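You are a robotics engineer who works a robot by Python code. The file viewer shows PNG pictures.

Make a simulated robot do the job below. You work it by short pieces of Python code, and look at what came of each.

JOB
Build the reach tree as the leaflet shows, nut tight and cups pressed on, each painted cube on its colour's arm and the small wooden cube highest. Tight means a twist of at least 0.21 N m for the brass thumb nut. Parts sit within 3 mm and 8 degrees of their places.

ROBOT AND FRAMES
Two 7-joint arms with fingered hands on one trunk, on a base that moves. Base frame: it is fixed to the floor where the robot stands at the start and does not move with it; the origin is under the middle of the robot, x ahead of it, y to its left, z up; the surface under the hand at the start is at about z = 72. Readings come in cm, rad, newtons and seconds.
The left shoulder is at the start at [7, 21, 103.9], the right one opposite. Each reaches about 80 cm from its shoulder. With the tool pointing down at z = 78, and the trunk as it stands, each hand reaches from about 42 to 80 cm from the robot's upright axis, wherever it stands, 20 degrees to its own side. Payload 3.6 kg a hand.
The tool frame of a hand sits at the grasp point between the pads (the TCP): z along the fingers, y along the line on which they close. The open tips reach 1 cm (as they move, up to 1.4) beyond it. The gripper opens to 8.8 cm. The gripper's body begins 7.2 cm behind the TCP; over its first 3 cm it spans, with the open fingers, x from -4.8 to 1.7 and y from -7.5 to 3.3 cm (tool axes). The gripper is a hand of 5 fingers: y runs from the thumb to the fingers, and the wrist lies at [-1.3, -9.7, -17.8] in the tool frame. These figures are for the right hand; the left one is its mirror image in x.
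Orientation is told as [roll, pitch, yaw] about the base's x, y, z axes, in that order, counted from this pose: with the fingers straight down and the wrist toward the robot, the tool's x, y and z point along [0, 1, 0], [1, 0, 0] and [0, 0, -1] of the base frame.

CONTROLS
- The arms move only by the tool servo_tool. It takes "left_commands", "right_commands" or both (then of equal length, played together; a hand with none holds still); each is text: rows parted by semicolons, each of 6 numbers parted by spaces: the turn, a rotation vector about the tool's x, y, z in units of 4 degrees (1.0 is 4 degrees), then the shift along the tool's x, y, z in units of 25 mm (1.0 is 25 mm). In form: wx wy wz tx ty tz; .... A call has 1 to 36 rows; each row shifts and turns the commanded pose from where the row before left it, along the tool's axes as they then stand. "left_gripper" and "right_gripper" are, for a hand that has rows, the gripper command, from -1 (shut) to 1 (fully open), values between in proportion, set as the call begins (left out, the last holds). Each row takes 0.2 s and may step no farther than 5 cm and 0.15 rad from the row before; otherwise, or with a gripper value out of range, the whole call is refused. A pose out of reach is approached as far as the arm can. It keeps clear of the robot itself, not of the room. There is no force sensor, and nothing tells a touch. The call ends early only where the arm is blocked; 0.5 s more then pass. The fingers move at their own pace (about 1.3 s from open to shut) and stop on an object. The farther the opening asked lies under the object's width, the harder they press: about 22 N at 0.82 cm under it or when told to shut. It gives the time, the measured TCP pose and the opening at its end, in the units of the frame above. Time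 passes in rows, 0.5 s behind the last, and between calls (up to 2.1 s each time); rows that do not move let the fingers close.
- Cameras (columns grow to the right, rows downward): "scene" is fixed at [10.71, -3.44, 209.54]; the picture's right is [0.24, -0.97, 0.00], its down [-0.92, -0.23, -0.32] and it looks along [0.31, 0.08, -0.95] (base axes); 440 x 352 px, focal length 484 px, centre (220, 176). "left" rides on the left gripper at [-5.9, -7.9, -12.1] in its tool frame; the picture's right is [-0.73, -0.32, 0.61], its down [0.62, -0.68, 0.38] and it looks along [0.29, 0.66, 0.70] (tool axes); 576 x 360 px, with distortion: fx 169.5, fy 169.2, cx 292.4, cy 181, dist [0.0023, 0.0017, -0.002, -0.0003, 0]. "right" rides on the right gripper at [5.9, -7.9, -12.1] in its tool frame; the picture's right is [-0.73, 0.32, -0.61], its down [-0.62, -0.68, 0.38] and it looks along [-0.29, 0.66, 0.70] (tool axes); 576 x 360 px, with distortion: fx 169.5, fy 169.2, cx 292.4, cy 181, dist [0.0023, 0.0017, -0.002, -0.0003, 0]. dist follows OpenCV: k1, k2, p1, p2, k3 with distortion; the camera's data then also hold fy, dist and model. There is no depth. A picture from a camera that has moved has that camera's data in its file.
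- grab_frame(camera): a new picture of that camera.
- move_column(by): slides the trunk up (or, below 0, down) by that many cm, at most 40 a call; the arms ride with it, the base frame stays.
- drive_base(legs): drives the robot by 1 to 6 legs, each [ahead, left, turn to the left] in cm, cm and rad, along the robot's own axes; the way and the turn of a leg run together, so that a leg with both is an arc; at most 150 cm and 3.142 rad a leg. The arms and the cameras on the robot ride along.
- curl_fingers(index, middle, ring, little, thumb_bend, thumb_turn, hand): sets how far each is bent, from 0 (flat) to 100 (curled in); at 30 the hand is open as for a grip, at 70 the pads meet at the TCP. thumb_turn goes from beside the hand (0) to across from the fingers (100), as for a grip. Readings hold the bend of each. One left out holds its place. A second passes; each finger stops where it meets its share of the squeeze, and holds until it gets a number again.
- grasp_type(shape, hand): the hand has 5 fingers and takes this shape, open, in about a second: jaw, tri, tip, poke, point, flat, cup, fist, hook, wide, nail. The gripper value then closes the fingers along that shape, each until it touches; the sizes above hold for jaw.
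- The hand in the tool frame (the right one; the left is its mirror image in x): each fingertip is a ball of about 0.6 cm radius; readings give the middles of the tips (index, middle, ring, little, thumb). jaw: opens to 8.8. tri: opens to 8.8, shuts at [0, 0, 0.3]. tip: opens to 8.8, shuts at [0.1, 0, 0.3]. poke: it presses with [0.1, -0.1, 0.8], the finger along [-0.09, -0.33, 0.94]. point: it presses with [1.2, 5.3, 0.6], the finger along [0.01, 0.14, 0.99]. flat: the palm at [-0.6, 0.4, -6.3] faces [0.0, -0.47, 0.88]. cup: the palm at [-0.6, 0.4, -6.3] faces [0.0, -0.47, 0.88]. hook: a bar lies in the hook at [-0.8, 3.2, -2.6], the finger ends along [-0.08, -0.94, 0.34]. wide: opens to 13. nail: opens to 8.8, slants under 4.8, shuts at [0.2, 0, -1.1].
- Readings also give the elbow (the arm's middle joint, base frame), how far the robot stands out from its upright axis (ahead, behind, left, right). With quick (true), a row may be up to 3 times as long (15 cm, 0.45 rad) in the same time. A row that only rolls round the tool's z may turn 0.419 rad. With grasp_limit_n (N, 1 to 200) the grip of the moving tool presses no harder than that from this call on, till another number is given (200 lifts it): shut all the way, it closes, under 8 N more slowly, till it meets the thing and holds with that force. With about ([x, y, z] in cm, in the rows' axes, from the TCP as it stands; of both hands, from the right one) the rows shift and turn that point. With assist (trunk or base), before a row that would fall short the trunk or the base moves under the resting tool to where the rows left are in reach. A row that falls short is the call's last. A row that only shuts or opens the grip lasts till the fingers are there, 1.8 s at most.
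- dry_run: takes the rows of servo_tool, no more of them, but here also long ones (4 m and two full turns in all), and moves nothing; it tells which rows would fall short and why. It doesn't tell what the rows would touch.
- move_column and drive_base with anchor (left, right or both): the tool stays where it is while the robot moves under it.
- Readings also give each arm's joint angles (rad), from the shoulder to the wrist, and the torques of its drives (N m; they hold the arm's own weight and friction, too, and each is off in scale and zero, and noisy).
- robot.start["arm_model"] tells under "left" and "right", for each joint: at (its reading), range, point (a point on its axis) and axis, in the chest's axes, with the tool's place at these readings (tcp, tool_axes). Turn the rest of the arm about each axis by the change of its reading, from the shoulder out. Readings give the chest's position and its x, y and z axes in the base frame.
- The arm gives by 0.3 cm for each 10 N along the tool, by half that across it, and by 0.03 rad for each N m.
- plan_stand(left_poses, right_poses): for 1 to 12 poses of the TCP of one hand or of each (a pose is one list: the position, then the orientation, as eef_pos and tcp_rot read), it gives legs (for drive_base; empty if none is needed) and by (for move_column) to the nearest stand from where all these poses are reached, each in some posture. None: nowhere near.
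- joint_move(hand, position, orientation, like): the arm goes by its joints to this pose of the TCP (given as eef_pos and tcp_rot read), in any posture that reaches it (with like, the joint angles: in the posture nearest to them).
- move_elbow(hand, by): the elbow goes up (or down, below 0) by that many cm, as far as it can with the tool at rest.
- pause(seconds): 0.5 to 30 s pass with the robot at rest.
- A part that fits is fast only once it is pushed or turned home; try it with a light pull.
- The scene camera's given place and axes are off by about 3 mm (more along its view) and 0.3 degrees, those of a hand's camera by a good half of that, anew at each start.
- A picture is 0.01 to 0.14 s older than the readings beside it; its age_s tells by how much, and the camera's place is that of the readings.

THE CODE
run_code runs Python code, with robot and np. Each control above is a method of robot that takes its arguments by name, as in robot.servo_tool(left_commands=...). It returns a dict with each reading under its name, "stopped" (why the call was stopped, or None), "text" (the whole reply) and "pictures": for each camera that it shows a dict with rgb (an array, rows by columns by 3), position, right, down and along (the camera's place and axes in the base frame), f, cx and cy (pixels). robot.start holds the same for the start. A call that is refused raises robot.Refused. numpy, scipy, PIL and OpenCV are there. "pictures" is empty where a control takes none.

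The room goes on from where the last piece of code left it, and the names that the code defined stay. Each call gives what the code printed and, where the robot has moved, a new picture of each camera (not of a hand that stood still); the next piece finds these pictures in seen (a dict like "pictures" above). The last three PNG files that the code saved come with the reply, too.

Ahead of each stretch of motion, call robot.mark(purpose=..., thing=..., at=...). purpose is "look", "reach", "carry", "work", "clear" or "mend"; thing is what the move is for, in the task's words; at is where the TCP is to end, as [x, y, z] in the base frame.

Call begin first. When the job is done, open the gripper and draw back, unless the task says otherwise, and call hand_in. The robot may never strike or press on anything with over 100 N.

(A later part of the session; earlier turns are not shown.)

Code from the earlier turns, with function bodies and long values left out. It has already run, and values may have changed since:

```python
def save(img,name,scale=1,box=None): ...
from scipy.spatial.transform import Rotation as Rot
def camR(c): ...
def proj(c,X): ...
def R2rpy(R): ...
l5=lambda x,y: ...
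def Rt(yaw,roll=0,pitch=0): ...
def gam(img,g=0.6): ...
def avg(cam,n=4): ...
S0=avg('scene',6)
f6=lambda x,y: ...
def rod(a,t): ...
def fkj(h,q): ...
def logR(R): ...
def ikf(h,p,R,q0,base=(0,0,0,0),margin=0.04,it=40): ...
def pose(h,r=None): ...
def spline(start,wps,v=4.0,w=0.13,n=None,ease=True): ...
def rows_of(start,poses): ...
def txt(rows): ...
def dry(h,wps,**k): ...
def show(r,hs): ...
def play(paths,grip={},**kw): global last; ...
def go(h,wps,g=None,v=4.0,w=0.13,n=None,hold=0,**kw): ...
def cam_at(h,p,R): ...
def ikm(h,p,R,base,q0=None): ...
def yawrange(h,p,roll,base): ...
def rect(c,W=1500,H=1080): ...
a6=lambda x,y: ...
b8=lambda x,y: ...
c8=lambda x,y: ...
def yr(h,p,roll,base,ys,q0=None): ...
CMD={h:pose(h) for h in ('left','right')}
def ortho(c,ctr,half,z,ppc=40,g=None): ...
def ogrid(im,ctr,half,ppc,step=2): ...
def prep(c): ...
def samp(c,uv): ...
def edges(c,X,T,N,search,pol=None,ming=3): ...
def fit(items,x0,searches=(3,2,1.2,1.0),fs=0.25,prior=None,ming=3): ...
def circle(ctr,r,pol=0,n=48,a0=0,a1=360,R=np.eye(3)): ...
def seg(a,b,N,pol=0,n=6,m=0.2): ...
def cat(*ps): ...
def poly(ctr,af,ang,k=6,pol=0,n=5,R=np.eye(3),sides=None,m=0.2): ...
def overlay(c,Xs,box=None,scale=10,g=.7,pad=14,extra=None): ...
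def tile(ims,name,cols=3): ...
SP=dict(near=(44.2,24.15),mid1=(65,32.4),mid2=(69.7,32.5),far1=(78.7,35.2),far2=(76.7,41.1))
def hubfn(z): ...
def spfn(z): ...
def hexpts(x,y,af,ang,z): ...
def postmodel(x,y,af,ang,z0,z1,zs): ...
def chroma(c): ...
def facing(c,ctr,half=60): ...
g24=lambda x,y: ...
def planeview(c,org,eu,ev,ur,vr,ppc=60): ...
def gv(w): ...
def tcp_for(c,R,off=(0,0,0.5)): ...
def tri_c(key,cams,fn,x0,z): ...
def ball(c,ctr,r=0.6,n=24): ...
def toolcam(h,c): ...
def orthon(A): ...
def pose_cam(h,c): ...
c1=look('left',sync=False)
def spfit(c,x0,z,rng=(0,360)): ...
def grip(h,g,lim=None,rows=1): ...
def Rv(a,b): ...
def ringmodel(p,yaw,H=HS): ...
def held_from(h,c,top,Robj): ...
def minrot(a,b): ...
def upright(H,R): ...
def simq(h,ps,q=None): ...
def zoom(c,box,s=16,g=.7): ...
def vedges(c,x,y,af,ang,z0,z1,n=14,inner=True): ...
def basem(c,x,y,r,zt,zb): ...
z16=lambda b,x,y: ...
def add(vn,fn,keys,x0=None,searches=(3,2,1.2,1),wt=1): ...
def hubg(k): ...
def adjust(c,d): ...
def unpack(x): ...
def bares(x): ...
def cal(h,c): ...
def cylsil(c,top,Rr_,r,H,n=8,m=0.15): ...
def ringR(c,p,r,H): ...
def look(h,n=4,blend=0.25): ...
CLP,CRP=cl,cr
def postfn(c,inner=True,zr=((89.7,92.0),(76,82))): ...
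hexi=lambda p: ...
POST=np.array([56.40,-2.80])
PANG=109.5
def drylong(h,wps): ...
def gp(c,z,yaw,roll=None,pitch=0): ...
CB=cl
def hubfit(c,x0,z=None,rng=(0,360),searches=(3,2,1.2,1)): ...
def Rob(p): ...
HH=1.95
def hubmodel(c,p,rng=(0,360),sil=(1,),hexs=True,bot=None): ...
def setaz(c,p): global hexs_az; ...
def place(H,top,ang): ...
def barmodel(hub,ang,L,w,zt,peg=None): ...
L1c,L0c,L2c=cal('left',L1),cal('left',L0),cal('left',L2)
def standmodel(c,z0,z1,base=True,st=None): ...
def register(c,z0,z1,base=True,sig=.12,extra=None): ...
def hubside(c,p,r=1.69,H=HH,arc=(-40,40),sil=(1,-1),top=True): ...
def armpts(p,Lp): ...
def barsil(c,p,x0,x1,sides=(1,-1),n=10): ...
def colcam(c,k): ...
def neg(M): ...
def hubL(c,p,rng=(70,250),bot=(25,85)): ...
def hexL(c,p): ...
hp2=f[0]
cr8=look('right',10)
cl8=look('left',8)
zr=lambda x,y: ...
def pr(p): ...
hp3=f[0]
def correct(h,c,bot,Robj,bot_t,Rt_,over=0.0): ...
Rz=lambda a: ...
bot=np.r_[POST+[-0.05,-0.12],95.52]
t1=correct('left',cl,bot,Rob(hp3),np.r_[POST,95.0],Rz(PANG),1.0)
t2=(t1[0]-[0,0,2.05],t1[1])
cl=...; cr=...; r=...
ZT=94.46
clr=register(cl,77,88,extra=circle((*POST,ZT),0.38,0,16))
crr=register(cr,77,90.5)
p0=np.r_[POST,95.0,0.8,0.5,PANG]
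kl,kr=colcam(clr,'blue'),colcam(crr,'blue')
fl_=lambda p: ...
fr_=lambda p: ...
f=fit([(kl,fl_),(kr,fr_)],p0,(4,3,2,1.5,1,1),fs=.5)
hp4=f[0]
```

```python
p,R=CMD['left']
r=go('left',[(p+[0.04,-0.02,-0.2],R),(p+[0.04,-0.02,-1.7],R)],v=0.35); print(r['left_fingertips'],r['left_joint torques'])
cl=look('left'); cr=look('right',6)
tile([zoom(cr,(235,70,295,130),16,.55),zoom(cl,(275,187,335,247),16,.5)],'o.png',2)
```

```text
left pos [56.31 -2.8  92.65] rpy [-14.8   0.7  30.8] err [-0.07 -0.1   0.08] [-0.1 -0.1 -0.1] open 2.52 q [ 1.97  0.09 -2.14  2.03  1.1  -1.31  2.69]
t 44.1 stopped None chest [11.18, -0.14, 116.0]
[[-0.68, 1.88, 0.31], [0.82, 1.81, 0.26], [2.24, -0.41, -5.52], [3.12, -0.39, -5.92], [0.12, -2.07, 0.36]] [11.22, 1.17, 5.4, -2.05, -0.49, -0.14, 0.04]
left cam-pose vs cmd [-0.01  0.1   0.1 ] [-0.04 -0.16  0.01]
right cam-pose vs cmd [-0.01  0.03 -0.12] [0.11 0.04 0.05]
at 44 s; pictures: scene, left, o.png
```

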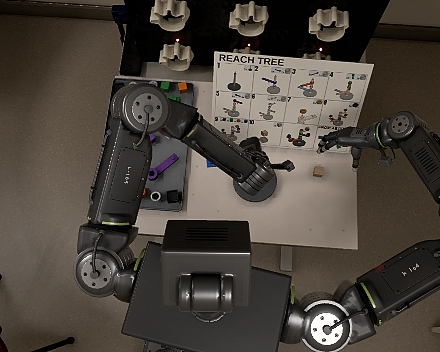

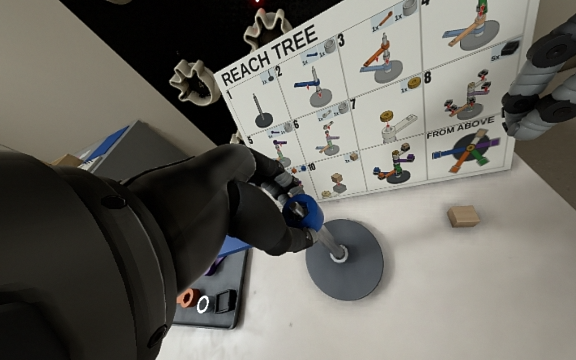

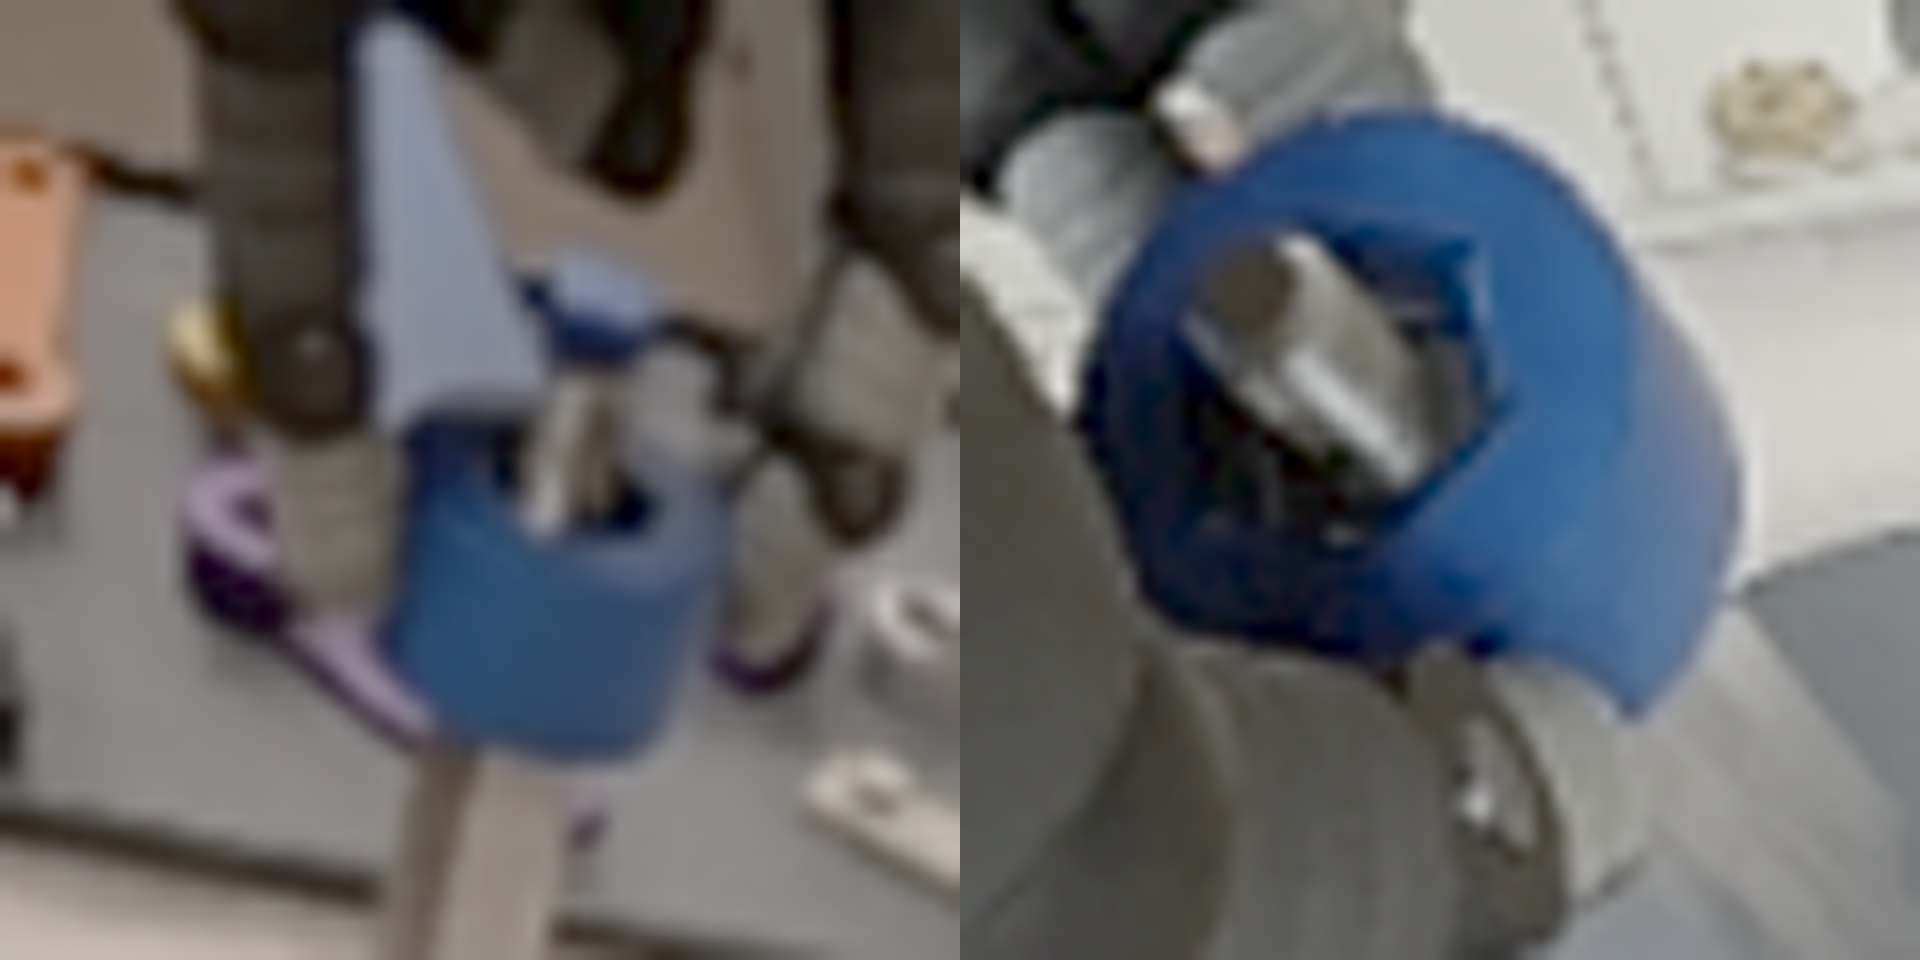

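```python
p,R=CMD['left']; pc=p+R@np.array([0,-0.05,0.3]); e=np.degrees(R2rpy(R)); print(pc,e)
R2_=Rt(e[2],-27.5,e[1])
def at(pc,R): return pc-R@np.array([0,-0.05,0.3]),R
wps=[at(pc-[0,0,0.8],R),at(pc-[0,0,2.6],R2_),at(pc-[0,0,6],R2_)]
r=dry('left',wps,v=1.0,w=.05); drylong('left',wps+[at(pc-[0,0,11],R2_),at(pc-[0,0,15.8],R2_)])
if 'every row' in r['text']:
    r=go('left',wps,v=1.0,w=.05); print(r['left_fingertips'],r['left_joint torques'])
    cl=look('left'); cr=look('right',6)
    tile([zoom(cr,(215,60,315,200),7,.55),zoom(cl,(230,130,370,270),7,.5)],'o.png',2)
```

```text
[56.37 -2.79 92.28] [-14.72   0.73  30.83]
every row is in reach
left fingertips at the last pose, as now bent (base frame): [[58.3, -2.4, 86.7], [57.6, -1.3, 86.0], [53.7, 0.9, 90.5], [53.2, 1.8, 90.4], [54.5, -3.9, 86.3]]
every row is in reach
left pos [56.32 -2.66 86.82] rpy [-27.4   0.4  30.6] err [-0.03 -0.02  0.27] [ 0.2 -0.3 -0.2] open 2.63 q [ 1.71  0.18 -2.19  2.08  0.64 -1.36  2.92]
t 46.5 stopped None chest [11.14, -0.12, 116.01]
[[-0.68, 1.88, 0.31], [0.85, 1.81, 0.19], [2.24, -0.41, -5.52], [3.12, -0.39, -5.92], [0.02, -2.09, 0.27]] [9.85, -0.45, 4.66, -0.5, -0.14, 0.18, 0.01]
left cam-pose vs cmd [-0.13  0.03  0.28] [ 0.14 -0.28 -0.3 ]
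right cam-pose vs cmd [-0.04  0.02 -0.11] [0.11 0.03 0.04]
at 46 s; pictures: scene, left, o.png
```

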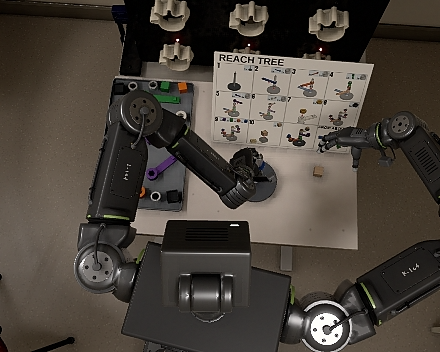

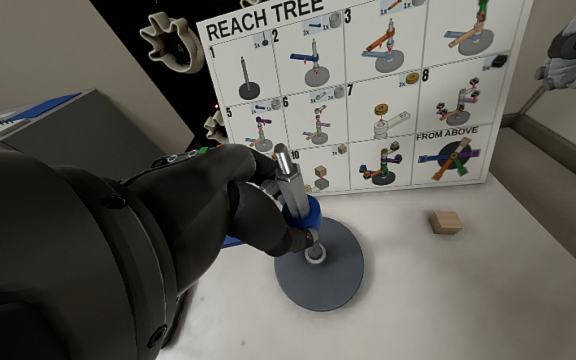

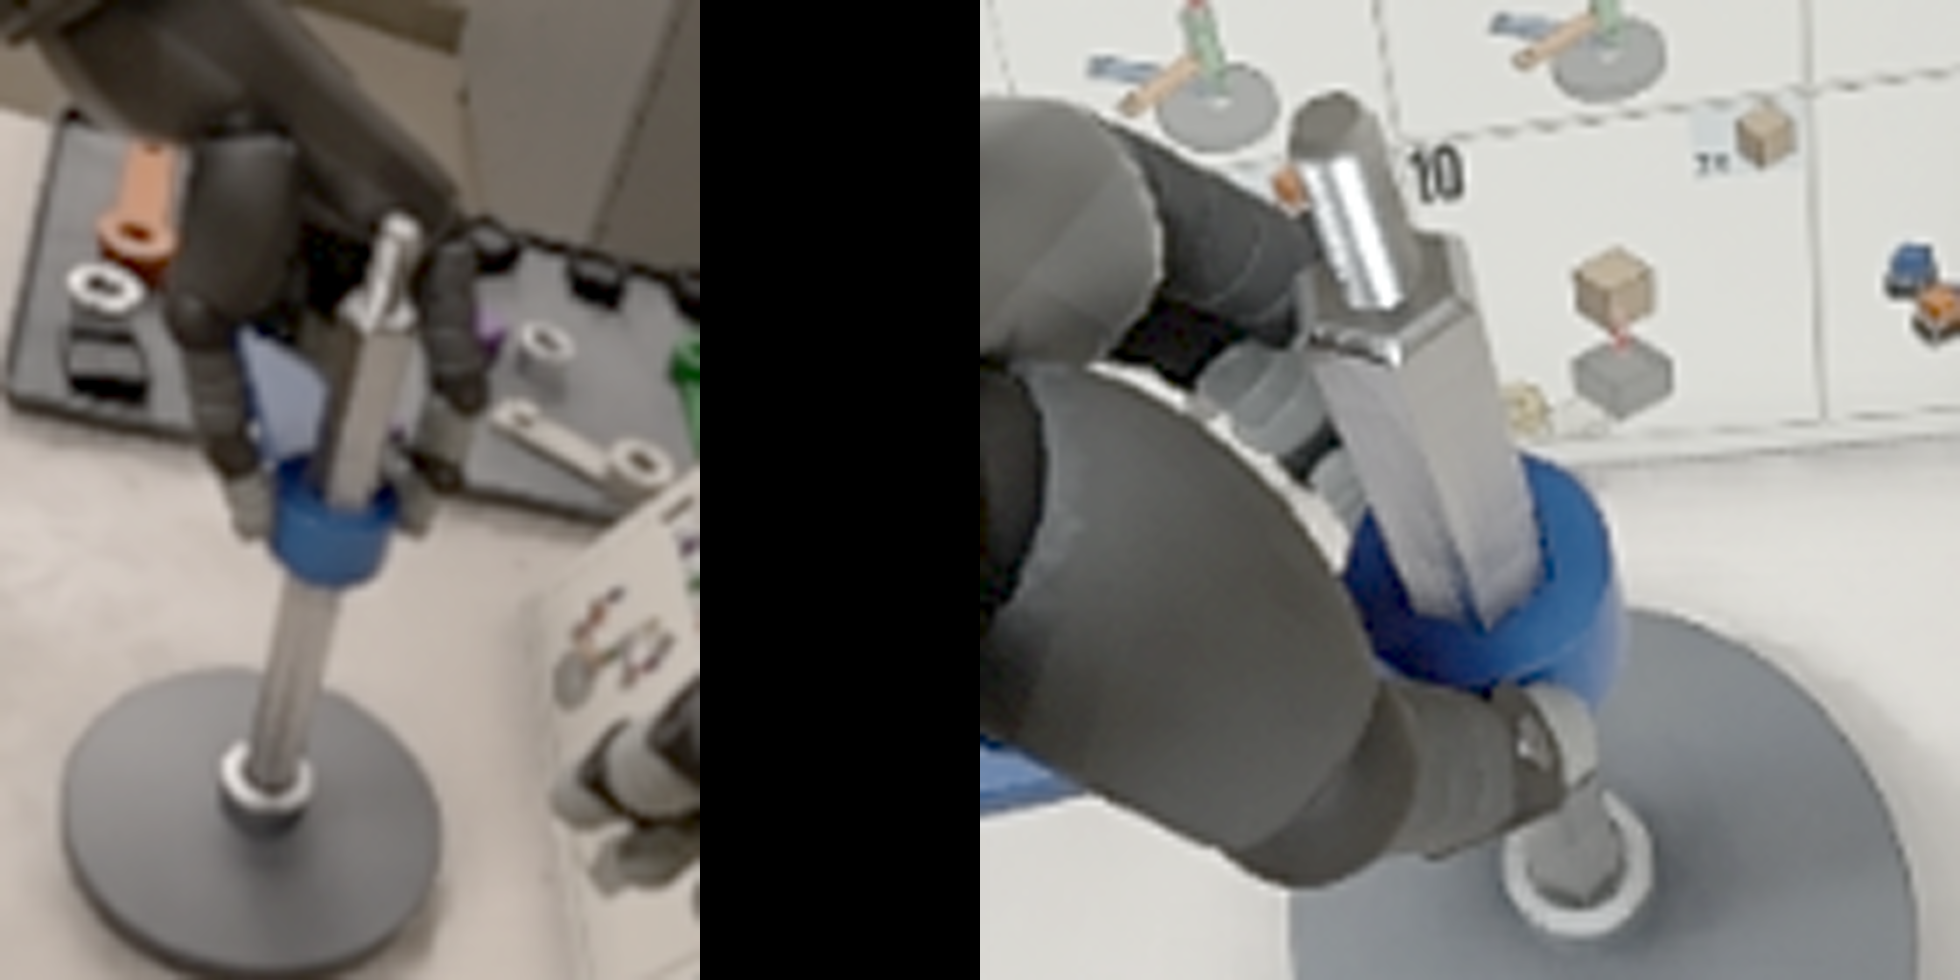

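```python
def standfit(cr,z0,z1,cl=None,zl=None):
    its=[(cr,lambda p:standmodel(cr,z0,z1,True,(p[0],p[1],PANG)))]
    if cl is not None: its.append((cl,lambda p:standmodel(cl,*zl,True,(p[0],p[1],PANG))))
    return fit(its,POST,(3,2,1.2,1))[:3]
print('ref',standfit(CRP,77,84),'now',standfit(cr,77,84))
kr=colcam(cr,'blue'); fz=fit([(kr,lambda p:neg(circle((*POST,p[0]),1.69,0,20,-150,-30)))],[85.5],(4,3,2,1)); print('hub bottom',fz[:3])
dz=fz[0][0]-75.45; print(dz)
p,R=CMD['left']; pc=p+R@np.array([0,-0.05,0.3]); R3=Rt(e[2],-25.8,e[1])
wps=[at(pc-[0,0,1.2],R3),at(pc-[0,0,dz-1.2],R3)]
ps=spline(CMD['left'],wps,v=1.4)+spline(wps[-1],[at(pc-[0,0,dz-0.2],R3)],n=2)
r=play({'left':ps}); print(r['left_fingertips'],r['left_joint torques'])
cl=look('left'); cr=look('right',6)
tile([zoom(cr,(215,100,295,200),9,.55),zoom(cl,(200,110,370,280),5,.5)],'o.png',2)
```

```text
ref (array([56.38, -2.77]), 0.09711226228080726, 133) now (array([56.35, -2.71]), 0.09289227665398556, 136)
hub bottom (array([85.74]), 0.3697181432561091, 20)
10.288918153874846
left pos [56.21 -2.8  76.89] rpy [-25.9   0.3  30.9] err [-0.14 -0.15  0.43] [ 0.1 -0.4  0.1] open 2.69 q [ 1.32  0.22 -2.12  1.86  0.37 -1.4   2.77]
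t 48.8 stopped None chest [11.12, -0.19, 115.86]
[[-0.68, 1.88, 0.31], [0.85, 1.81, 0.19], [2.24, -0.41, -5.52], [3.12, -0.39, -5.92], [-0.1, -2.1, 0.31]] [7.3, -0.3, 3.0, 0.36, 0.7, 0.41, -0.06]
left cam-pose vs cmd [-0.01  0.02  0.48] [ 0.1  -0.4  -0.01]
right cam-pose vs cmd [ 0.05 -0.1   0.01] [ 0.04 -0.14  0.01]
at 49 s; pictures: scene, left, o.png
```

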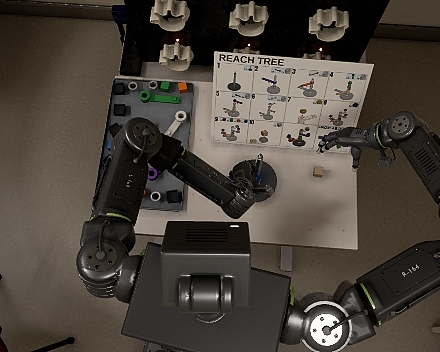

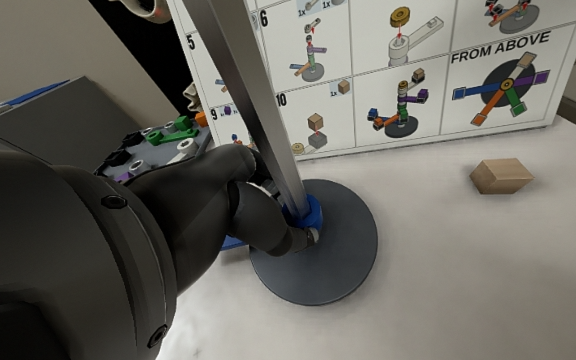

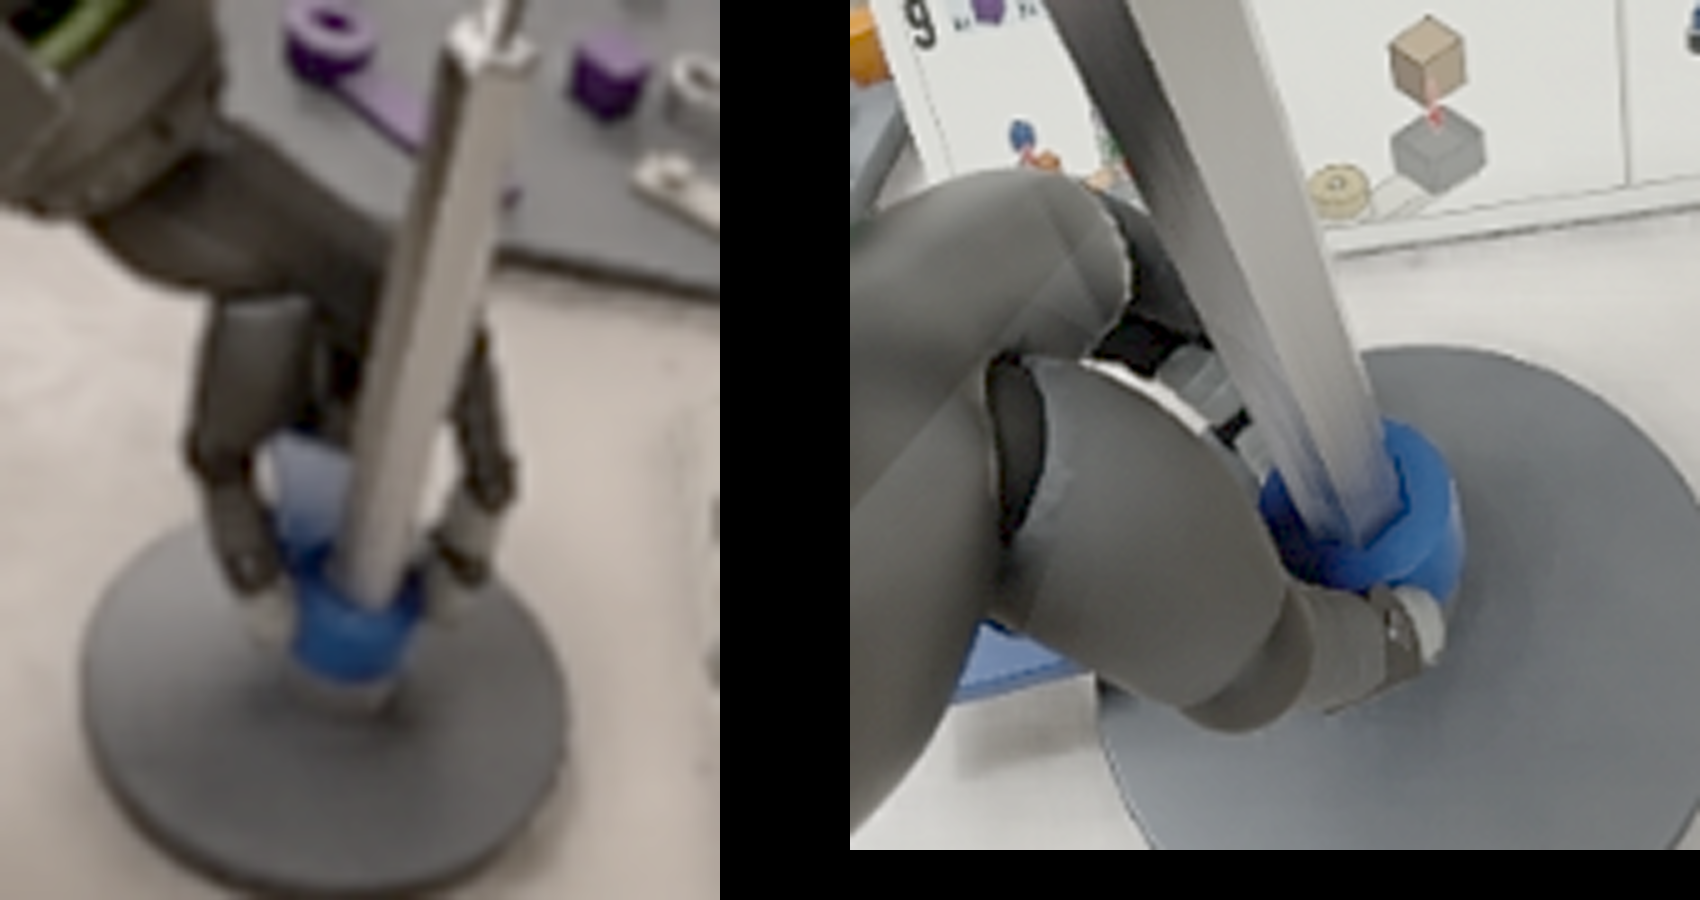

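```python
kr=colcam(cr,'blue'); fz=fit([(kr,lambda p:neg(circle((*POST,p[0]),1.69,0,20,-150,-30)))],[75.6],(4,3,2,1)); print('hub bottom',fz[:3])
kl=colcam(cl,'blue'); print('stand',standfit(cr,80,91))
fz=fit([(cl,lambda p:circle((*POST,p[0]),1.69,0,20,-70,-10))],[77.5],(3,2,1)); print('hub top',fz[:3])
tile([zoom(cl,(350,0,576,150),8,.9)],'o.png')
```

```text
hub bottom (array([75.81]), 0.14337961829175455, 18)
stand (array([56.46, -2.78]), 0.1359441520309916, 125)
hub top (array([77.93]), 0.33571676095286573, 19)
at 49 s; pictures: o.png
```

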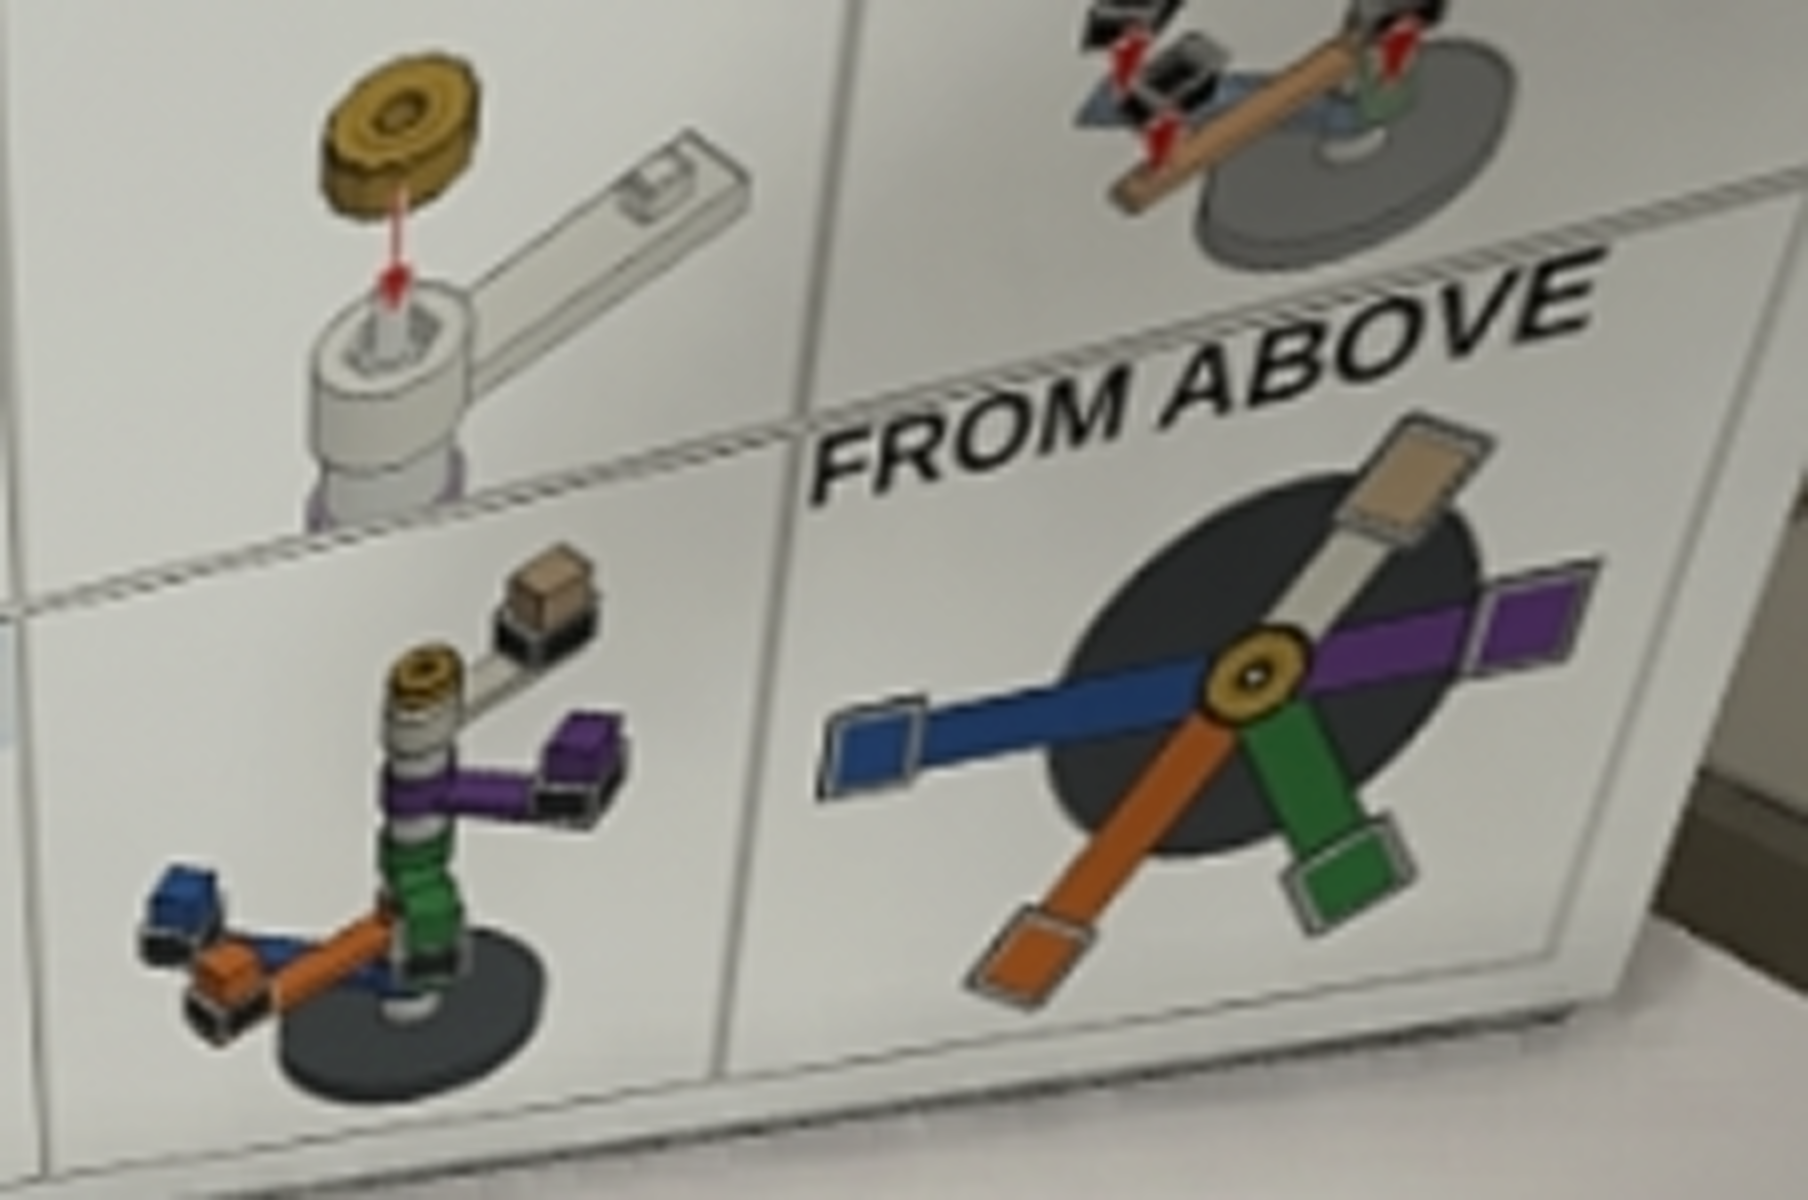

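```python
robot.mark(purpose='clear',thing='blue arm',at=list(CMD['left'][0]))
r=grip('left',gv(4.8)); print(r['left_joint torques'])
cl=look('left'); cr=look('right',6)
kr=colcam(cr,'blue'); fz=fit([(kr,lambda p:neg(circle((*POST,p[0]),1.69,0,20,-150,-30)))],[75.6],(4,3,2,1)); print('hub bottom',fz[:3]); print('stand',standfit(cr,80,91))
fz=fit([(cl,lambda p:circle((*POST,p[0]),1.69,0,20,-70,-10))],[77.5],(3,2,1)); print('hub top',fz[:3])
tile([zoom(cr,(215,100,295,200),9,.55),zoom(cl,(200,110,370,280),5,.5)],'o.png',2)
```

```text
left pos [56.23 -2.7  76.46] rpy [-25.7   0.5  30.9] err [-0.12 -0.05 -0.  ] [ 0.2 -0.1  0.1] open 4.94 q [ 1.32  0.21 -2.12  1.85  0.37 -1.4   2.77]
t 50.7 stopped None chest [11.16, -0.2, 115.82]
  tips [[-0.76, 3.02, 0.35], [0.79, 3.01, 0.27], [2.12, -0.54, -4.68], [3.08, -0.7, -5.31], [0.02, -3.11, 0.23]]
[11.54, -0.59, 5.54, 1.04, -0.51, -0.19, 0.0]
left cam-pose vs cmd [-0.14  0.07 -0.14] [0.02 0.02 0.12]
right cam-pose vs cmd [-0.   -0.06 -0.01] [ 0.09 -0.01 -0.01]
hub bottom (array([75.93]), 0.07497831609829494, 20)
stand (array([56.36, -2.72]), 0.13646965529747723, 119)
hub top (array([77.76]), 0.11993165502323057, 20)
at 51 s; pictures: scene, left, o.png
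```

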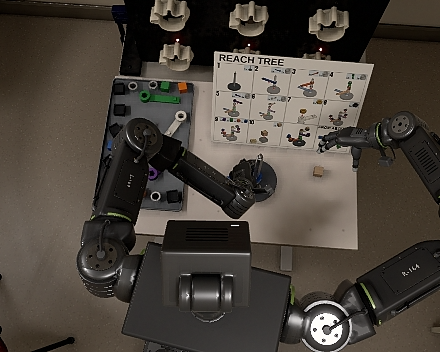

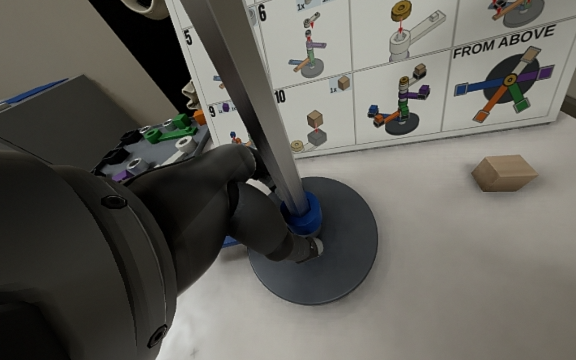

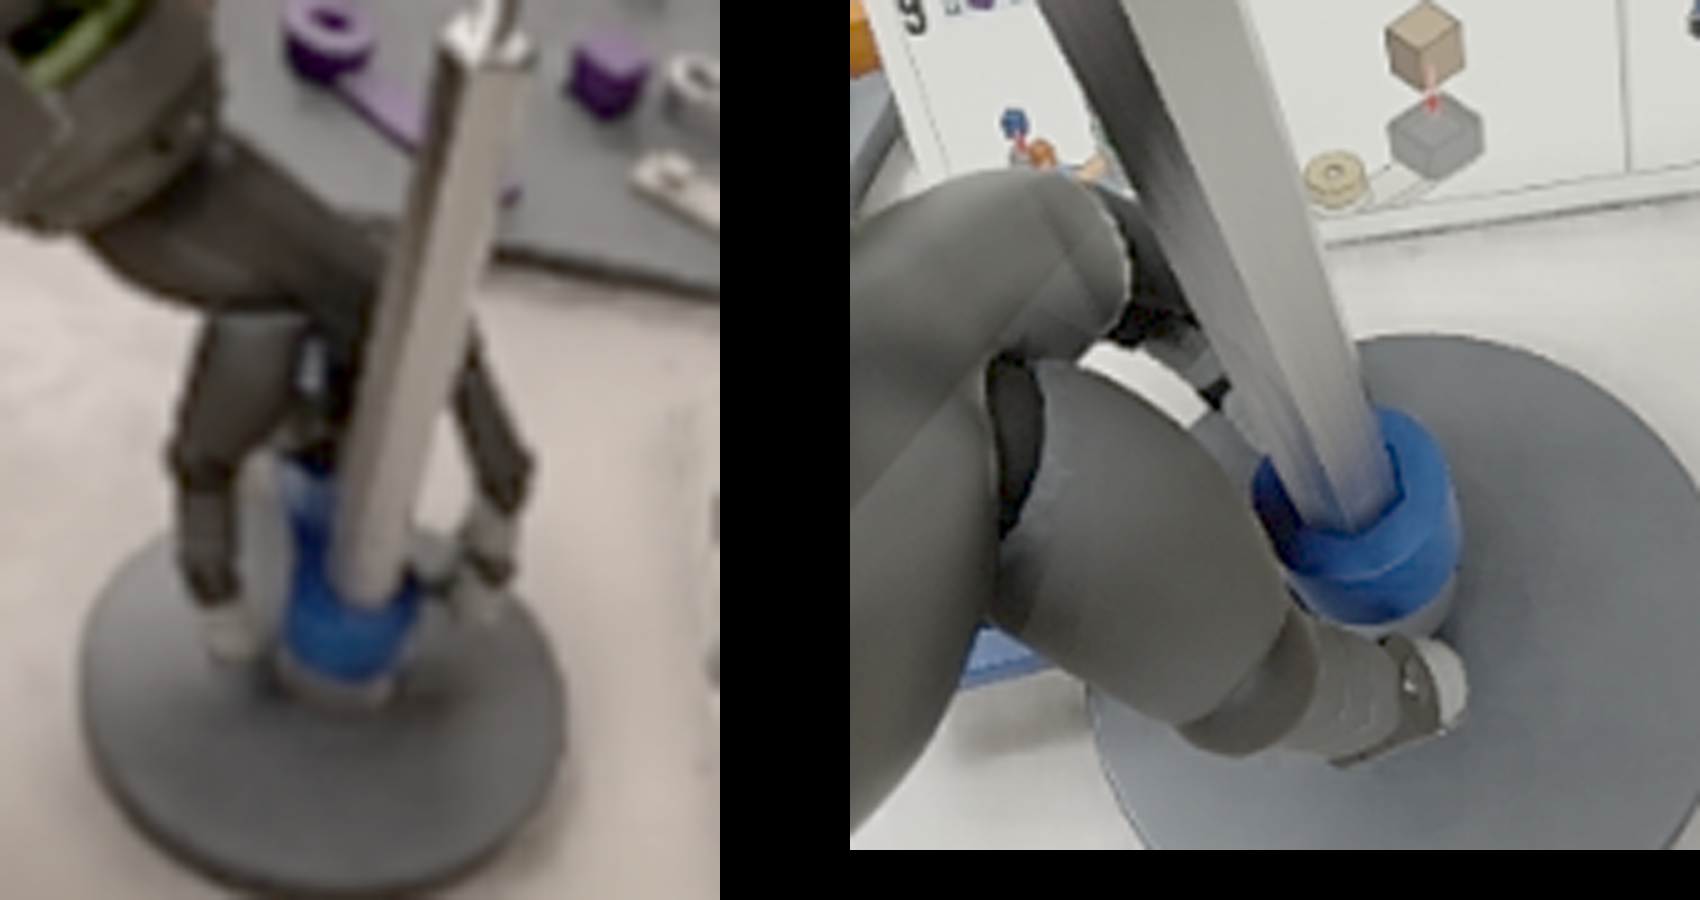

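```python
def standmodel2(c,z0,z1,arcs):
    return cat(vedges(c,*POST,1.6,PANG,z0,z1,n=30,inner=True),*[circle((*POST,73.7),6.49,1,30,a,b) for a,b in arcs])
def register2(c,M,sig=.15):
    def fn(d):
        Rr_=Rot.from_rotvec(np.radians(d[3:])).as_matrix(); return ((M[0]-c['position']-d[:3])@Rr_+c['position'],M[1],M[2],M[3])
    f=fit([(c,fn)],np.zeros(6),(4,3,2,1.2,1),prior=lambda d:np.r_[d[:3]/sig,d[3:]/.12]*.25); d=f[0]
    Rr_=Rot.from_rotvec(np.radians(d[3:])).as_matrix(); o=dict(c); A=camR(c)@Rr_.T
    o.update(position=c['position']+d[:3],right=A[0],down=A[1],along=A[2]); print('register',d,round(f[1],2),f[2]); return o
M=standmodel2(cl,79,85,[(-110,15),(-200,-110)])
clr=register2(cl,M)
a0,a1=facing(clr,np.r_[POST,76],45)
ft=fit([(clr,lambda p:circle((p[1],p[2],p[0]),1.69,0,40,-230,-20))],[77.6,*POST],(3,2,1),prior=lambda p:(p[1:]-POST)*20); print('hub top',ft[:3])
kl=colcam(clr,'blue')
fb_=fit([(kl,lambda p:neg(circle((*POST,p[0]),1.69,0,20,a0,a1+20)))],[75.7],(3,2,1)); print('hub bottom',fb_[:3])
fs_=fit([(clr,lambda p:circle((*POST,p[0]),1.40,0,20,a1-15,a1+30))],[73.7],(3,2,1)); print('spacer bottom',fs_[:3])
save(overlay(clr,np.vstack([M[0],circle((*POST,77.5),1.69)[0],circle((*POST,75.5),1.69,0,20,a0,a1+30)[0],circle((*POST,73.7),1.4,0,20,a0,a1+30)[0]]),box=(265,165,345,260),scale=12,g=.5),'o.png')
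```

```text
register [ 0.06 -0.21  0.07  0.04 -0.04  2.1 ] 0.08 151
hub top (array([77.69, 56.4 , -2.79]), 0.1382054070776306, 35)
hub bottom (array([75.77]), 0.1292033814981452, 20)
spacer bottom (array([73.82]), 0.08063371071751674, 20)
at 51 s; pictures: o.png
```

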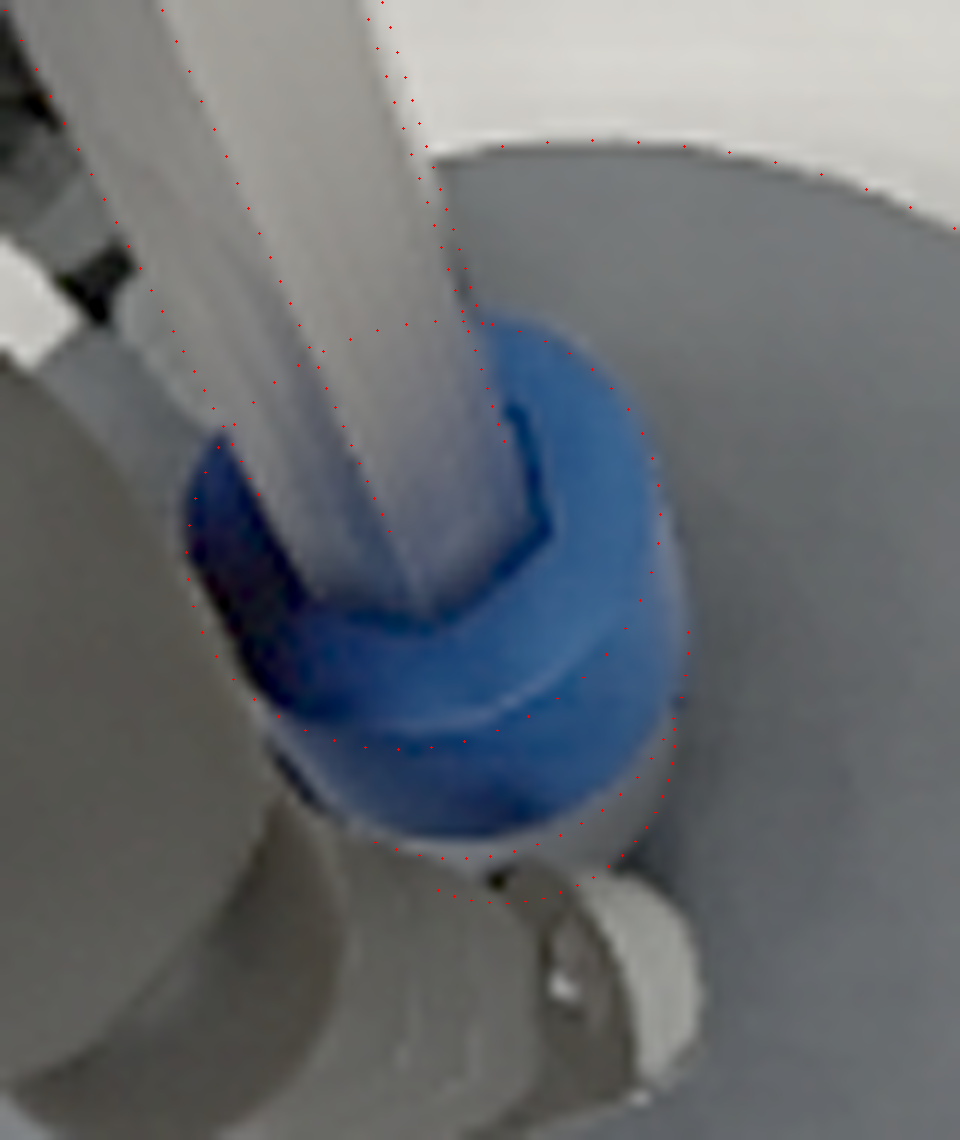

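```python
ZSP=74.33
c1c=cal('left',c1); S0c=cal('scene',S0)
for k,(x,y) in SP.items():
    if k=='mid2': continue
    out=[]
    for c in (L1c,L2c,c1c,CB,S0c):
        f=fit([(c,lambda p:cat(circle((p[0],p[1],ZSP),1.41,0),circle((p[0],p[1],ZSP),0.97,0)))],[x+.3,y+.05],(2,1.5,1)); out.append((f[0].round(2),round(f[1],2),f[2]))
    print(k,out)
ctr=(60,32);hf=(23,17)
ims=[ogrid(ortho(c,ctr,hf,74.2,28,.7),ctr,hf,28) for c in (L1c,S0c)]
save(np.hstack(ims),'o.png')
```

```text
numpy/_core/fromnumeric.py:3860: RuntimeWarning: Mean of empty slice.
  return _methods._mean(a, axis=axis, dtype=dtype,
numpy/_core/_methods.py:144: RuntimeWarning: invalid value encountered in scalar divide
  ret = ret.dtype.type(ret / rcount)
near [(array([44.33, 24.24]), 0.2, 95), (array([44.5, 24.2]), nan, 0), (array([44.5, 24.2]), nan, 0), (array([44.5 , 24.18]), 0.14, 91), (array([44.36, 24.12]), 0.09, 59)]
mid1 [(array([65.34, 32.57]), 0.22, 94), (array([65.59, 32.53]), 0.17, 96), (array([65.25, 32.44]), 0.27, 57), (array([65.18, 32.43]), 0.13, 22), (array([65.51, 32.46]), 0.09, 59)]
far1 [(array([78.9 , 35.26]), 0.19, 69), (array([79.16, 35.19]), 0.31, 76), (array([79.07, 35.13]), 0.26, 83), (array([79.33, 35.24]), 0.15, 19), (array([79.22, 35.2 ]), 0.12, 63)]
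far2 [(array([77.04, 41.21]), 0.2, 69), (array([76.84, 41.43]), 0.22, 45), (array([77.06, 41.05]), 0.12, 22), (array([77.12, 41.16]), 0.1, 8), (array([77.26, 41.21]), 0.14, 67)]
at 51 s; pictures: o.png
```

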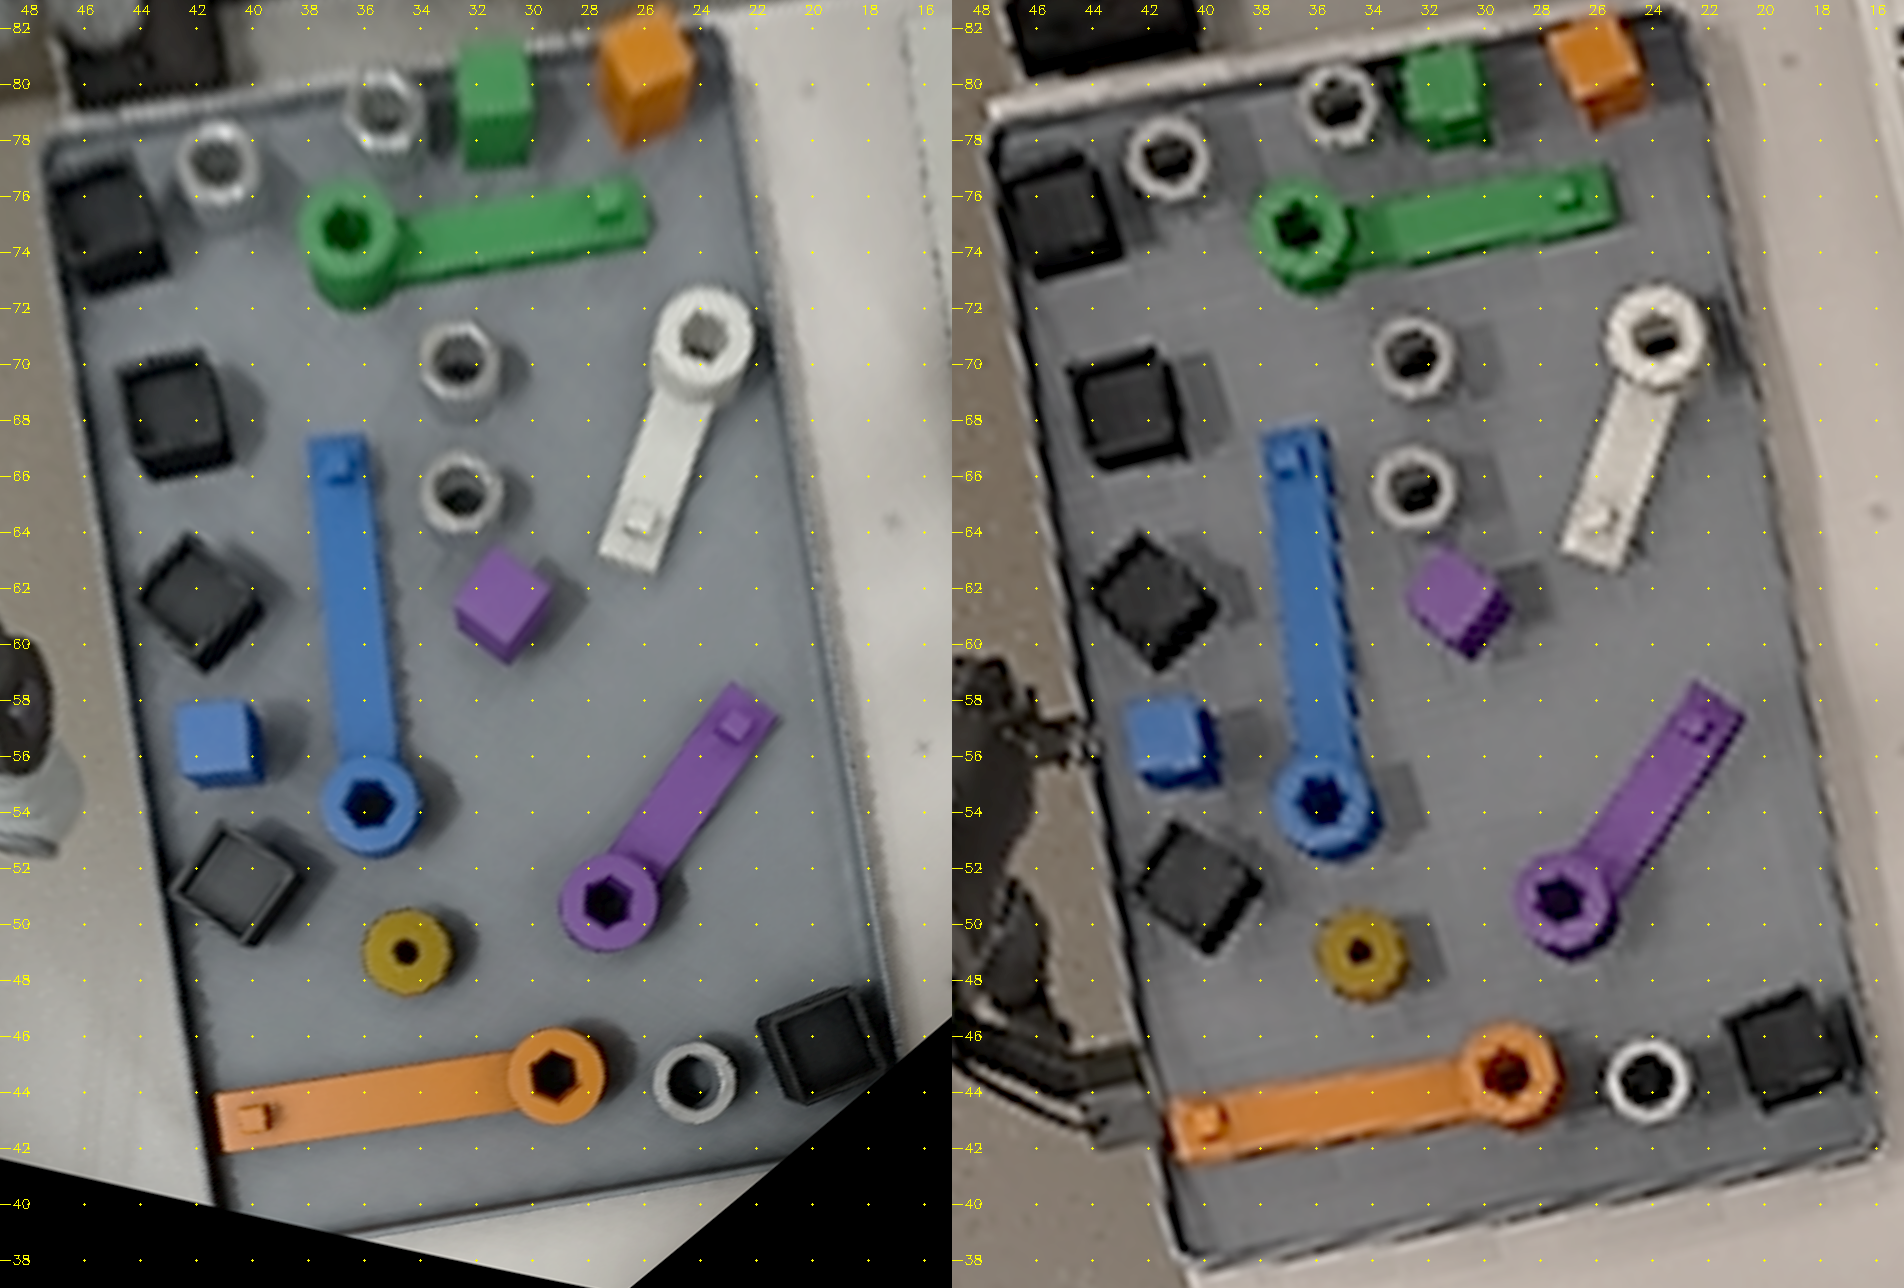

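```python
def handballs(w,shape='tri'):
    ty=w/2+0.62
    B=[(0,-ty,.3,.62),(0,-ty-.3,-.6,.68),(0,-ty*.85-1.0,-1.6,.82),(0.05,-ty*.7-1.5,-2.8,.85),(0.1,-ty*.5-2.1,-4.1,1.15),(0.3,-ty*.3-2.3,-6,1.7)]
    for x in (-.72,.74):
        B+=[(x,ty,.3,.6),(x,ty*.85+1.05,-.8,.68),(x,ty*.6+2.4,-2.4,.78),(x,ty*.3+2.6,-4.2,.8),(x,2.7,-6,1.2)]
    B+=[(2.2,1.6,-2.2,.85),(2.2,0.0,-3.0,.7),(2.2,2.1,-4.1,.85),(3.4,1.0,-3.3,.8),(3.3,0,-4.2,.7),(3.6,1.8,-5.2,.9),(2.2,2.6,-6,1.2),(3.6,1.5,-7,1.2)]
    B=np.array(B); B[:,2]-=0.15; return B
ims=[]
for c,tc,w in [(cr8,cl8['tcp'],2.7),(CRP,CLP['tcp'],4.6),(cr,cl['tcp'],4.9)]:
    B=handballs(w); Xs=np.vstack([ball(c,tc[0]+tc[1]@b[:3],b[3],16)[0] for b in B])
    ims.append(overlay(c,Xs,scale=8,pad=4,g=.45))
tile(ims,'o.png')
```

```text
at 51 s; pictures: o.png
```

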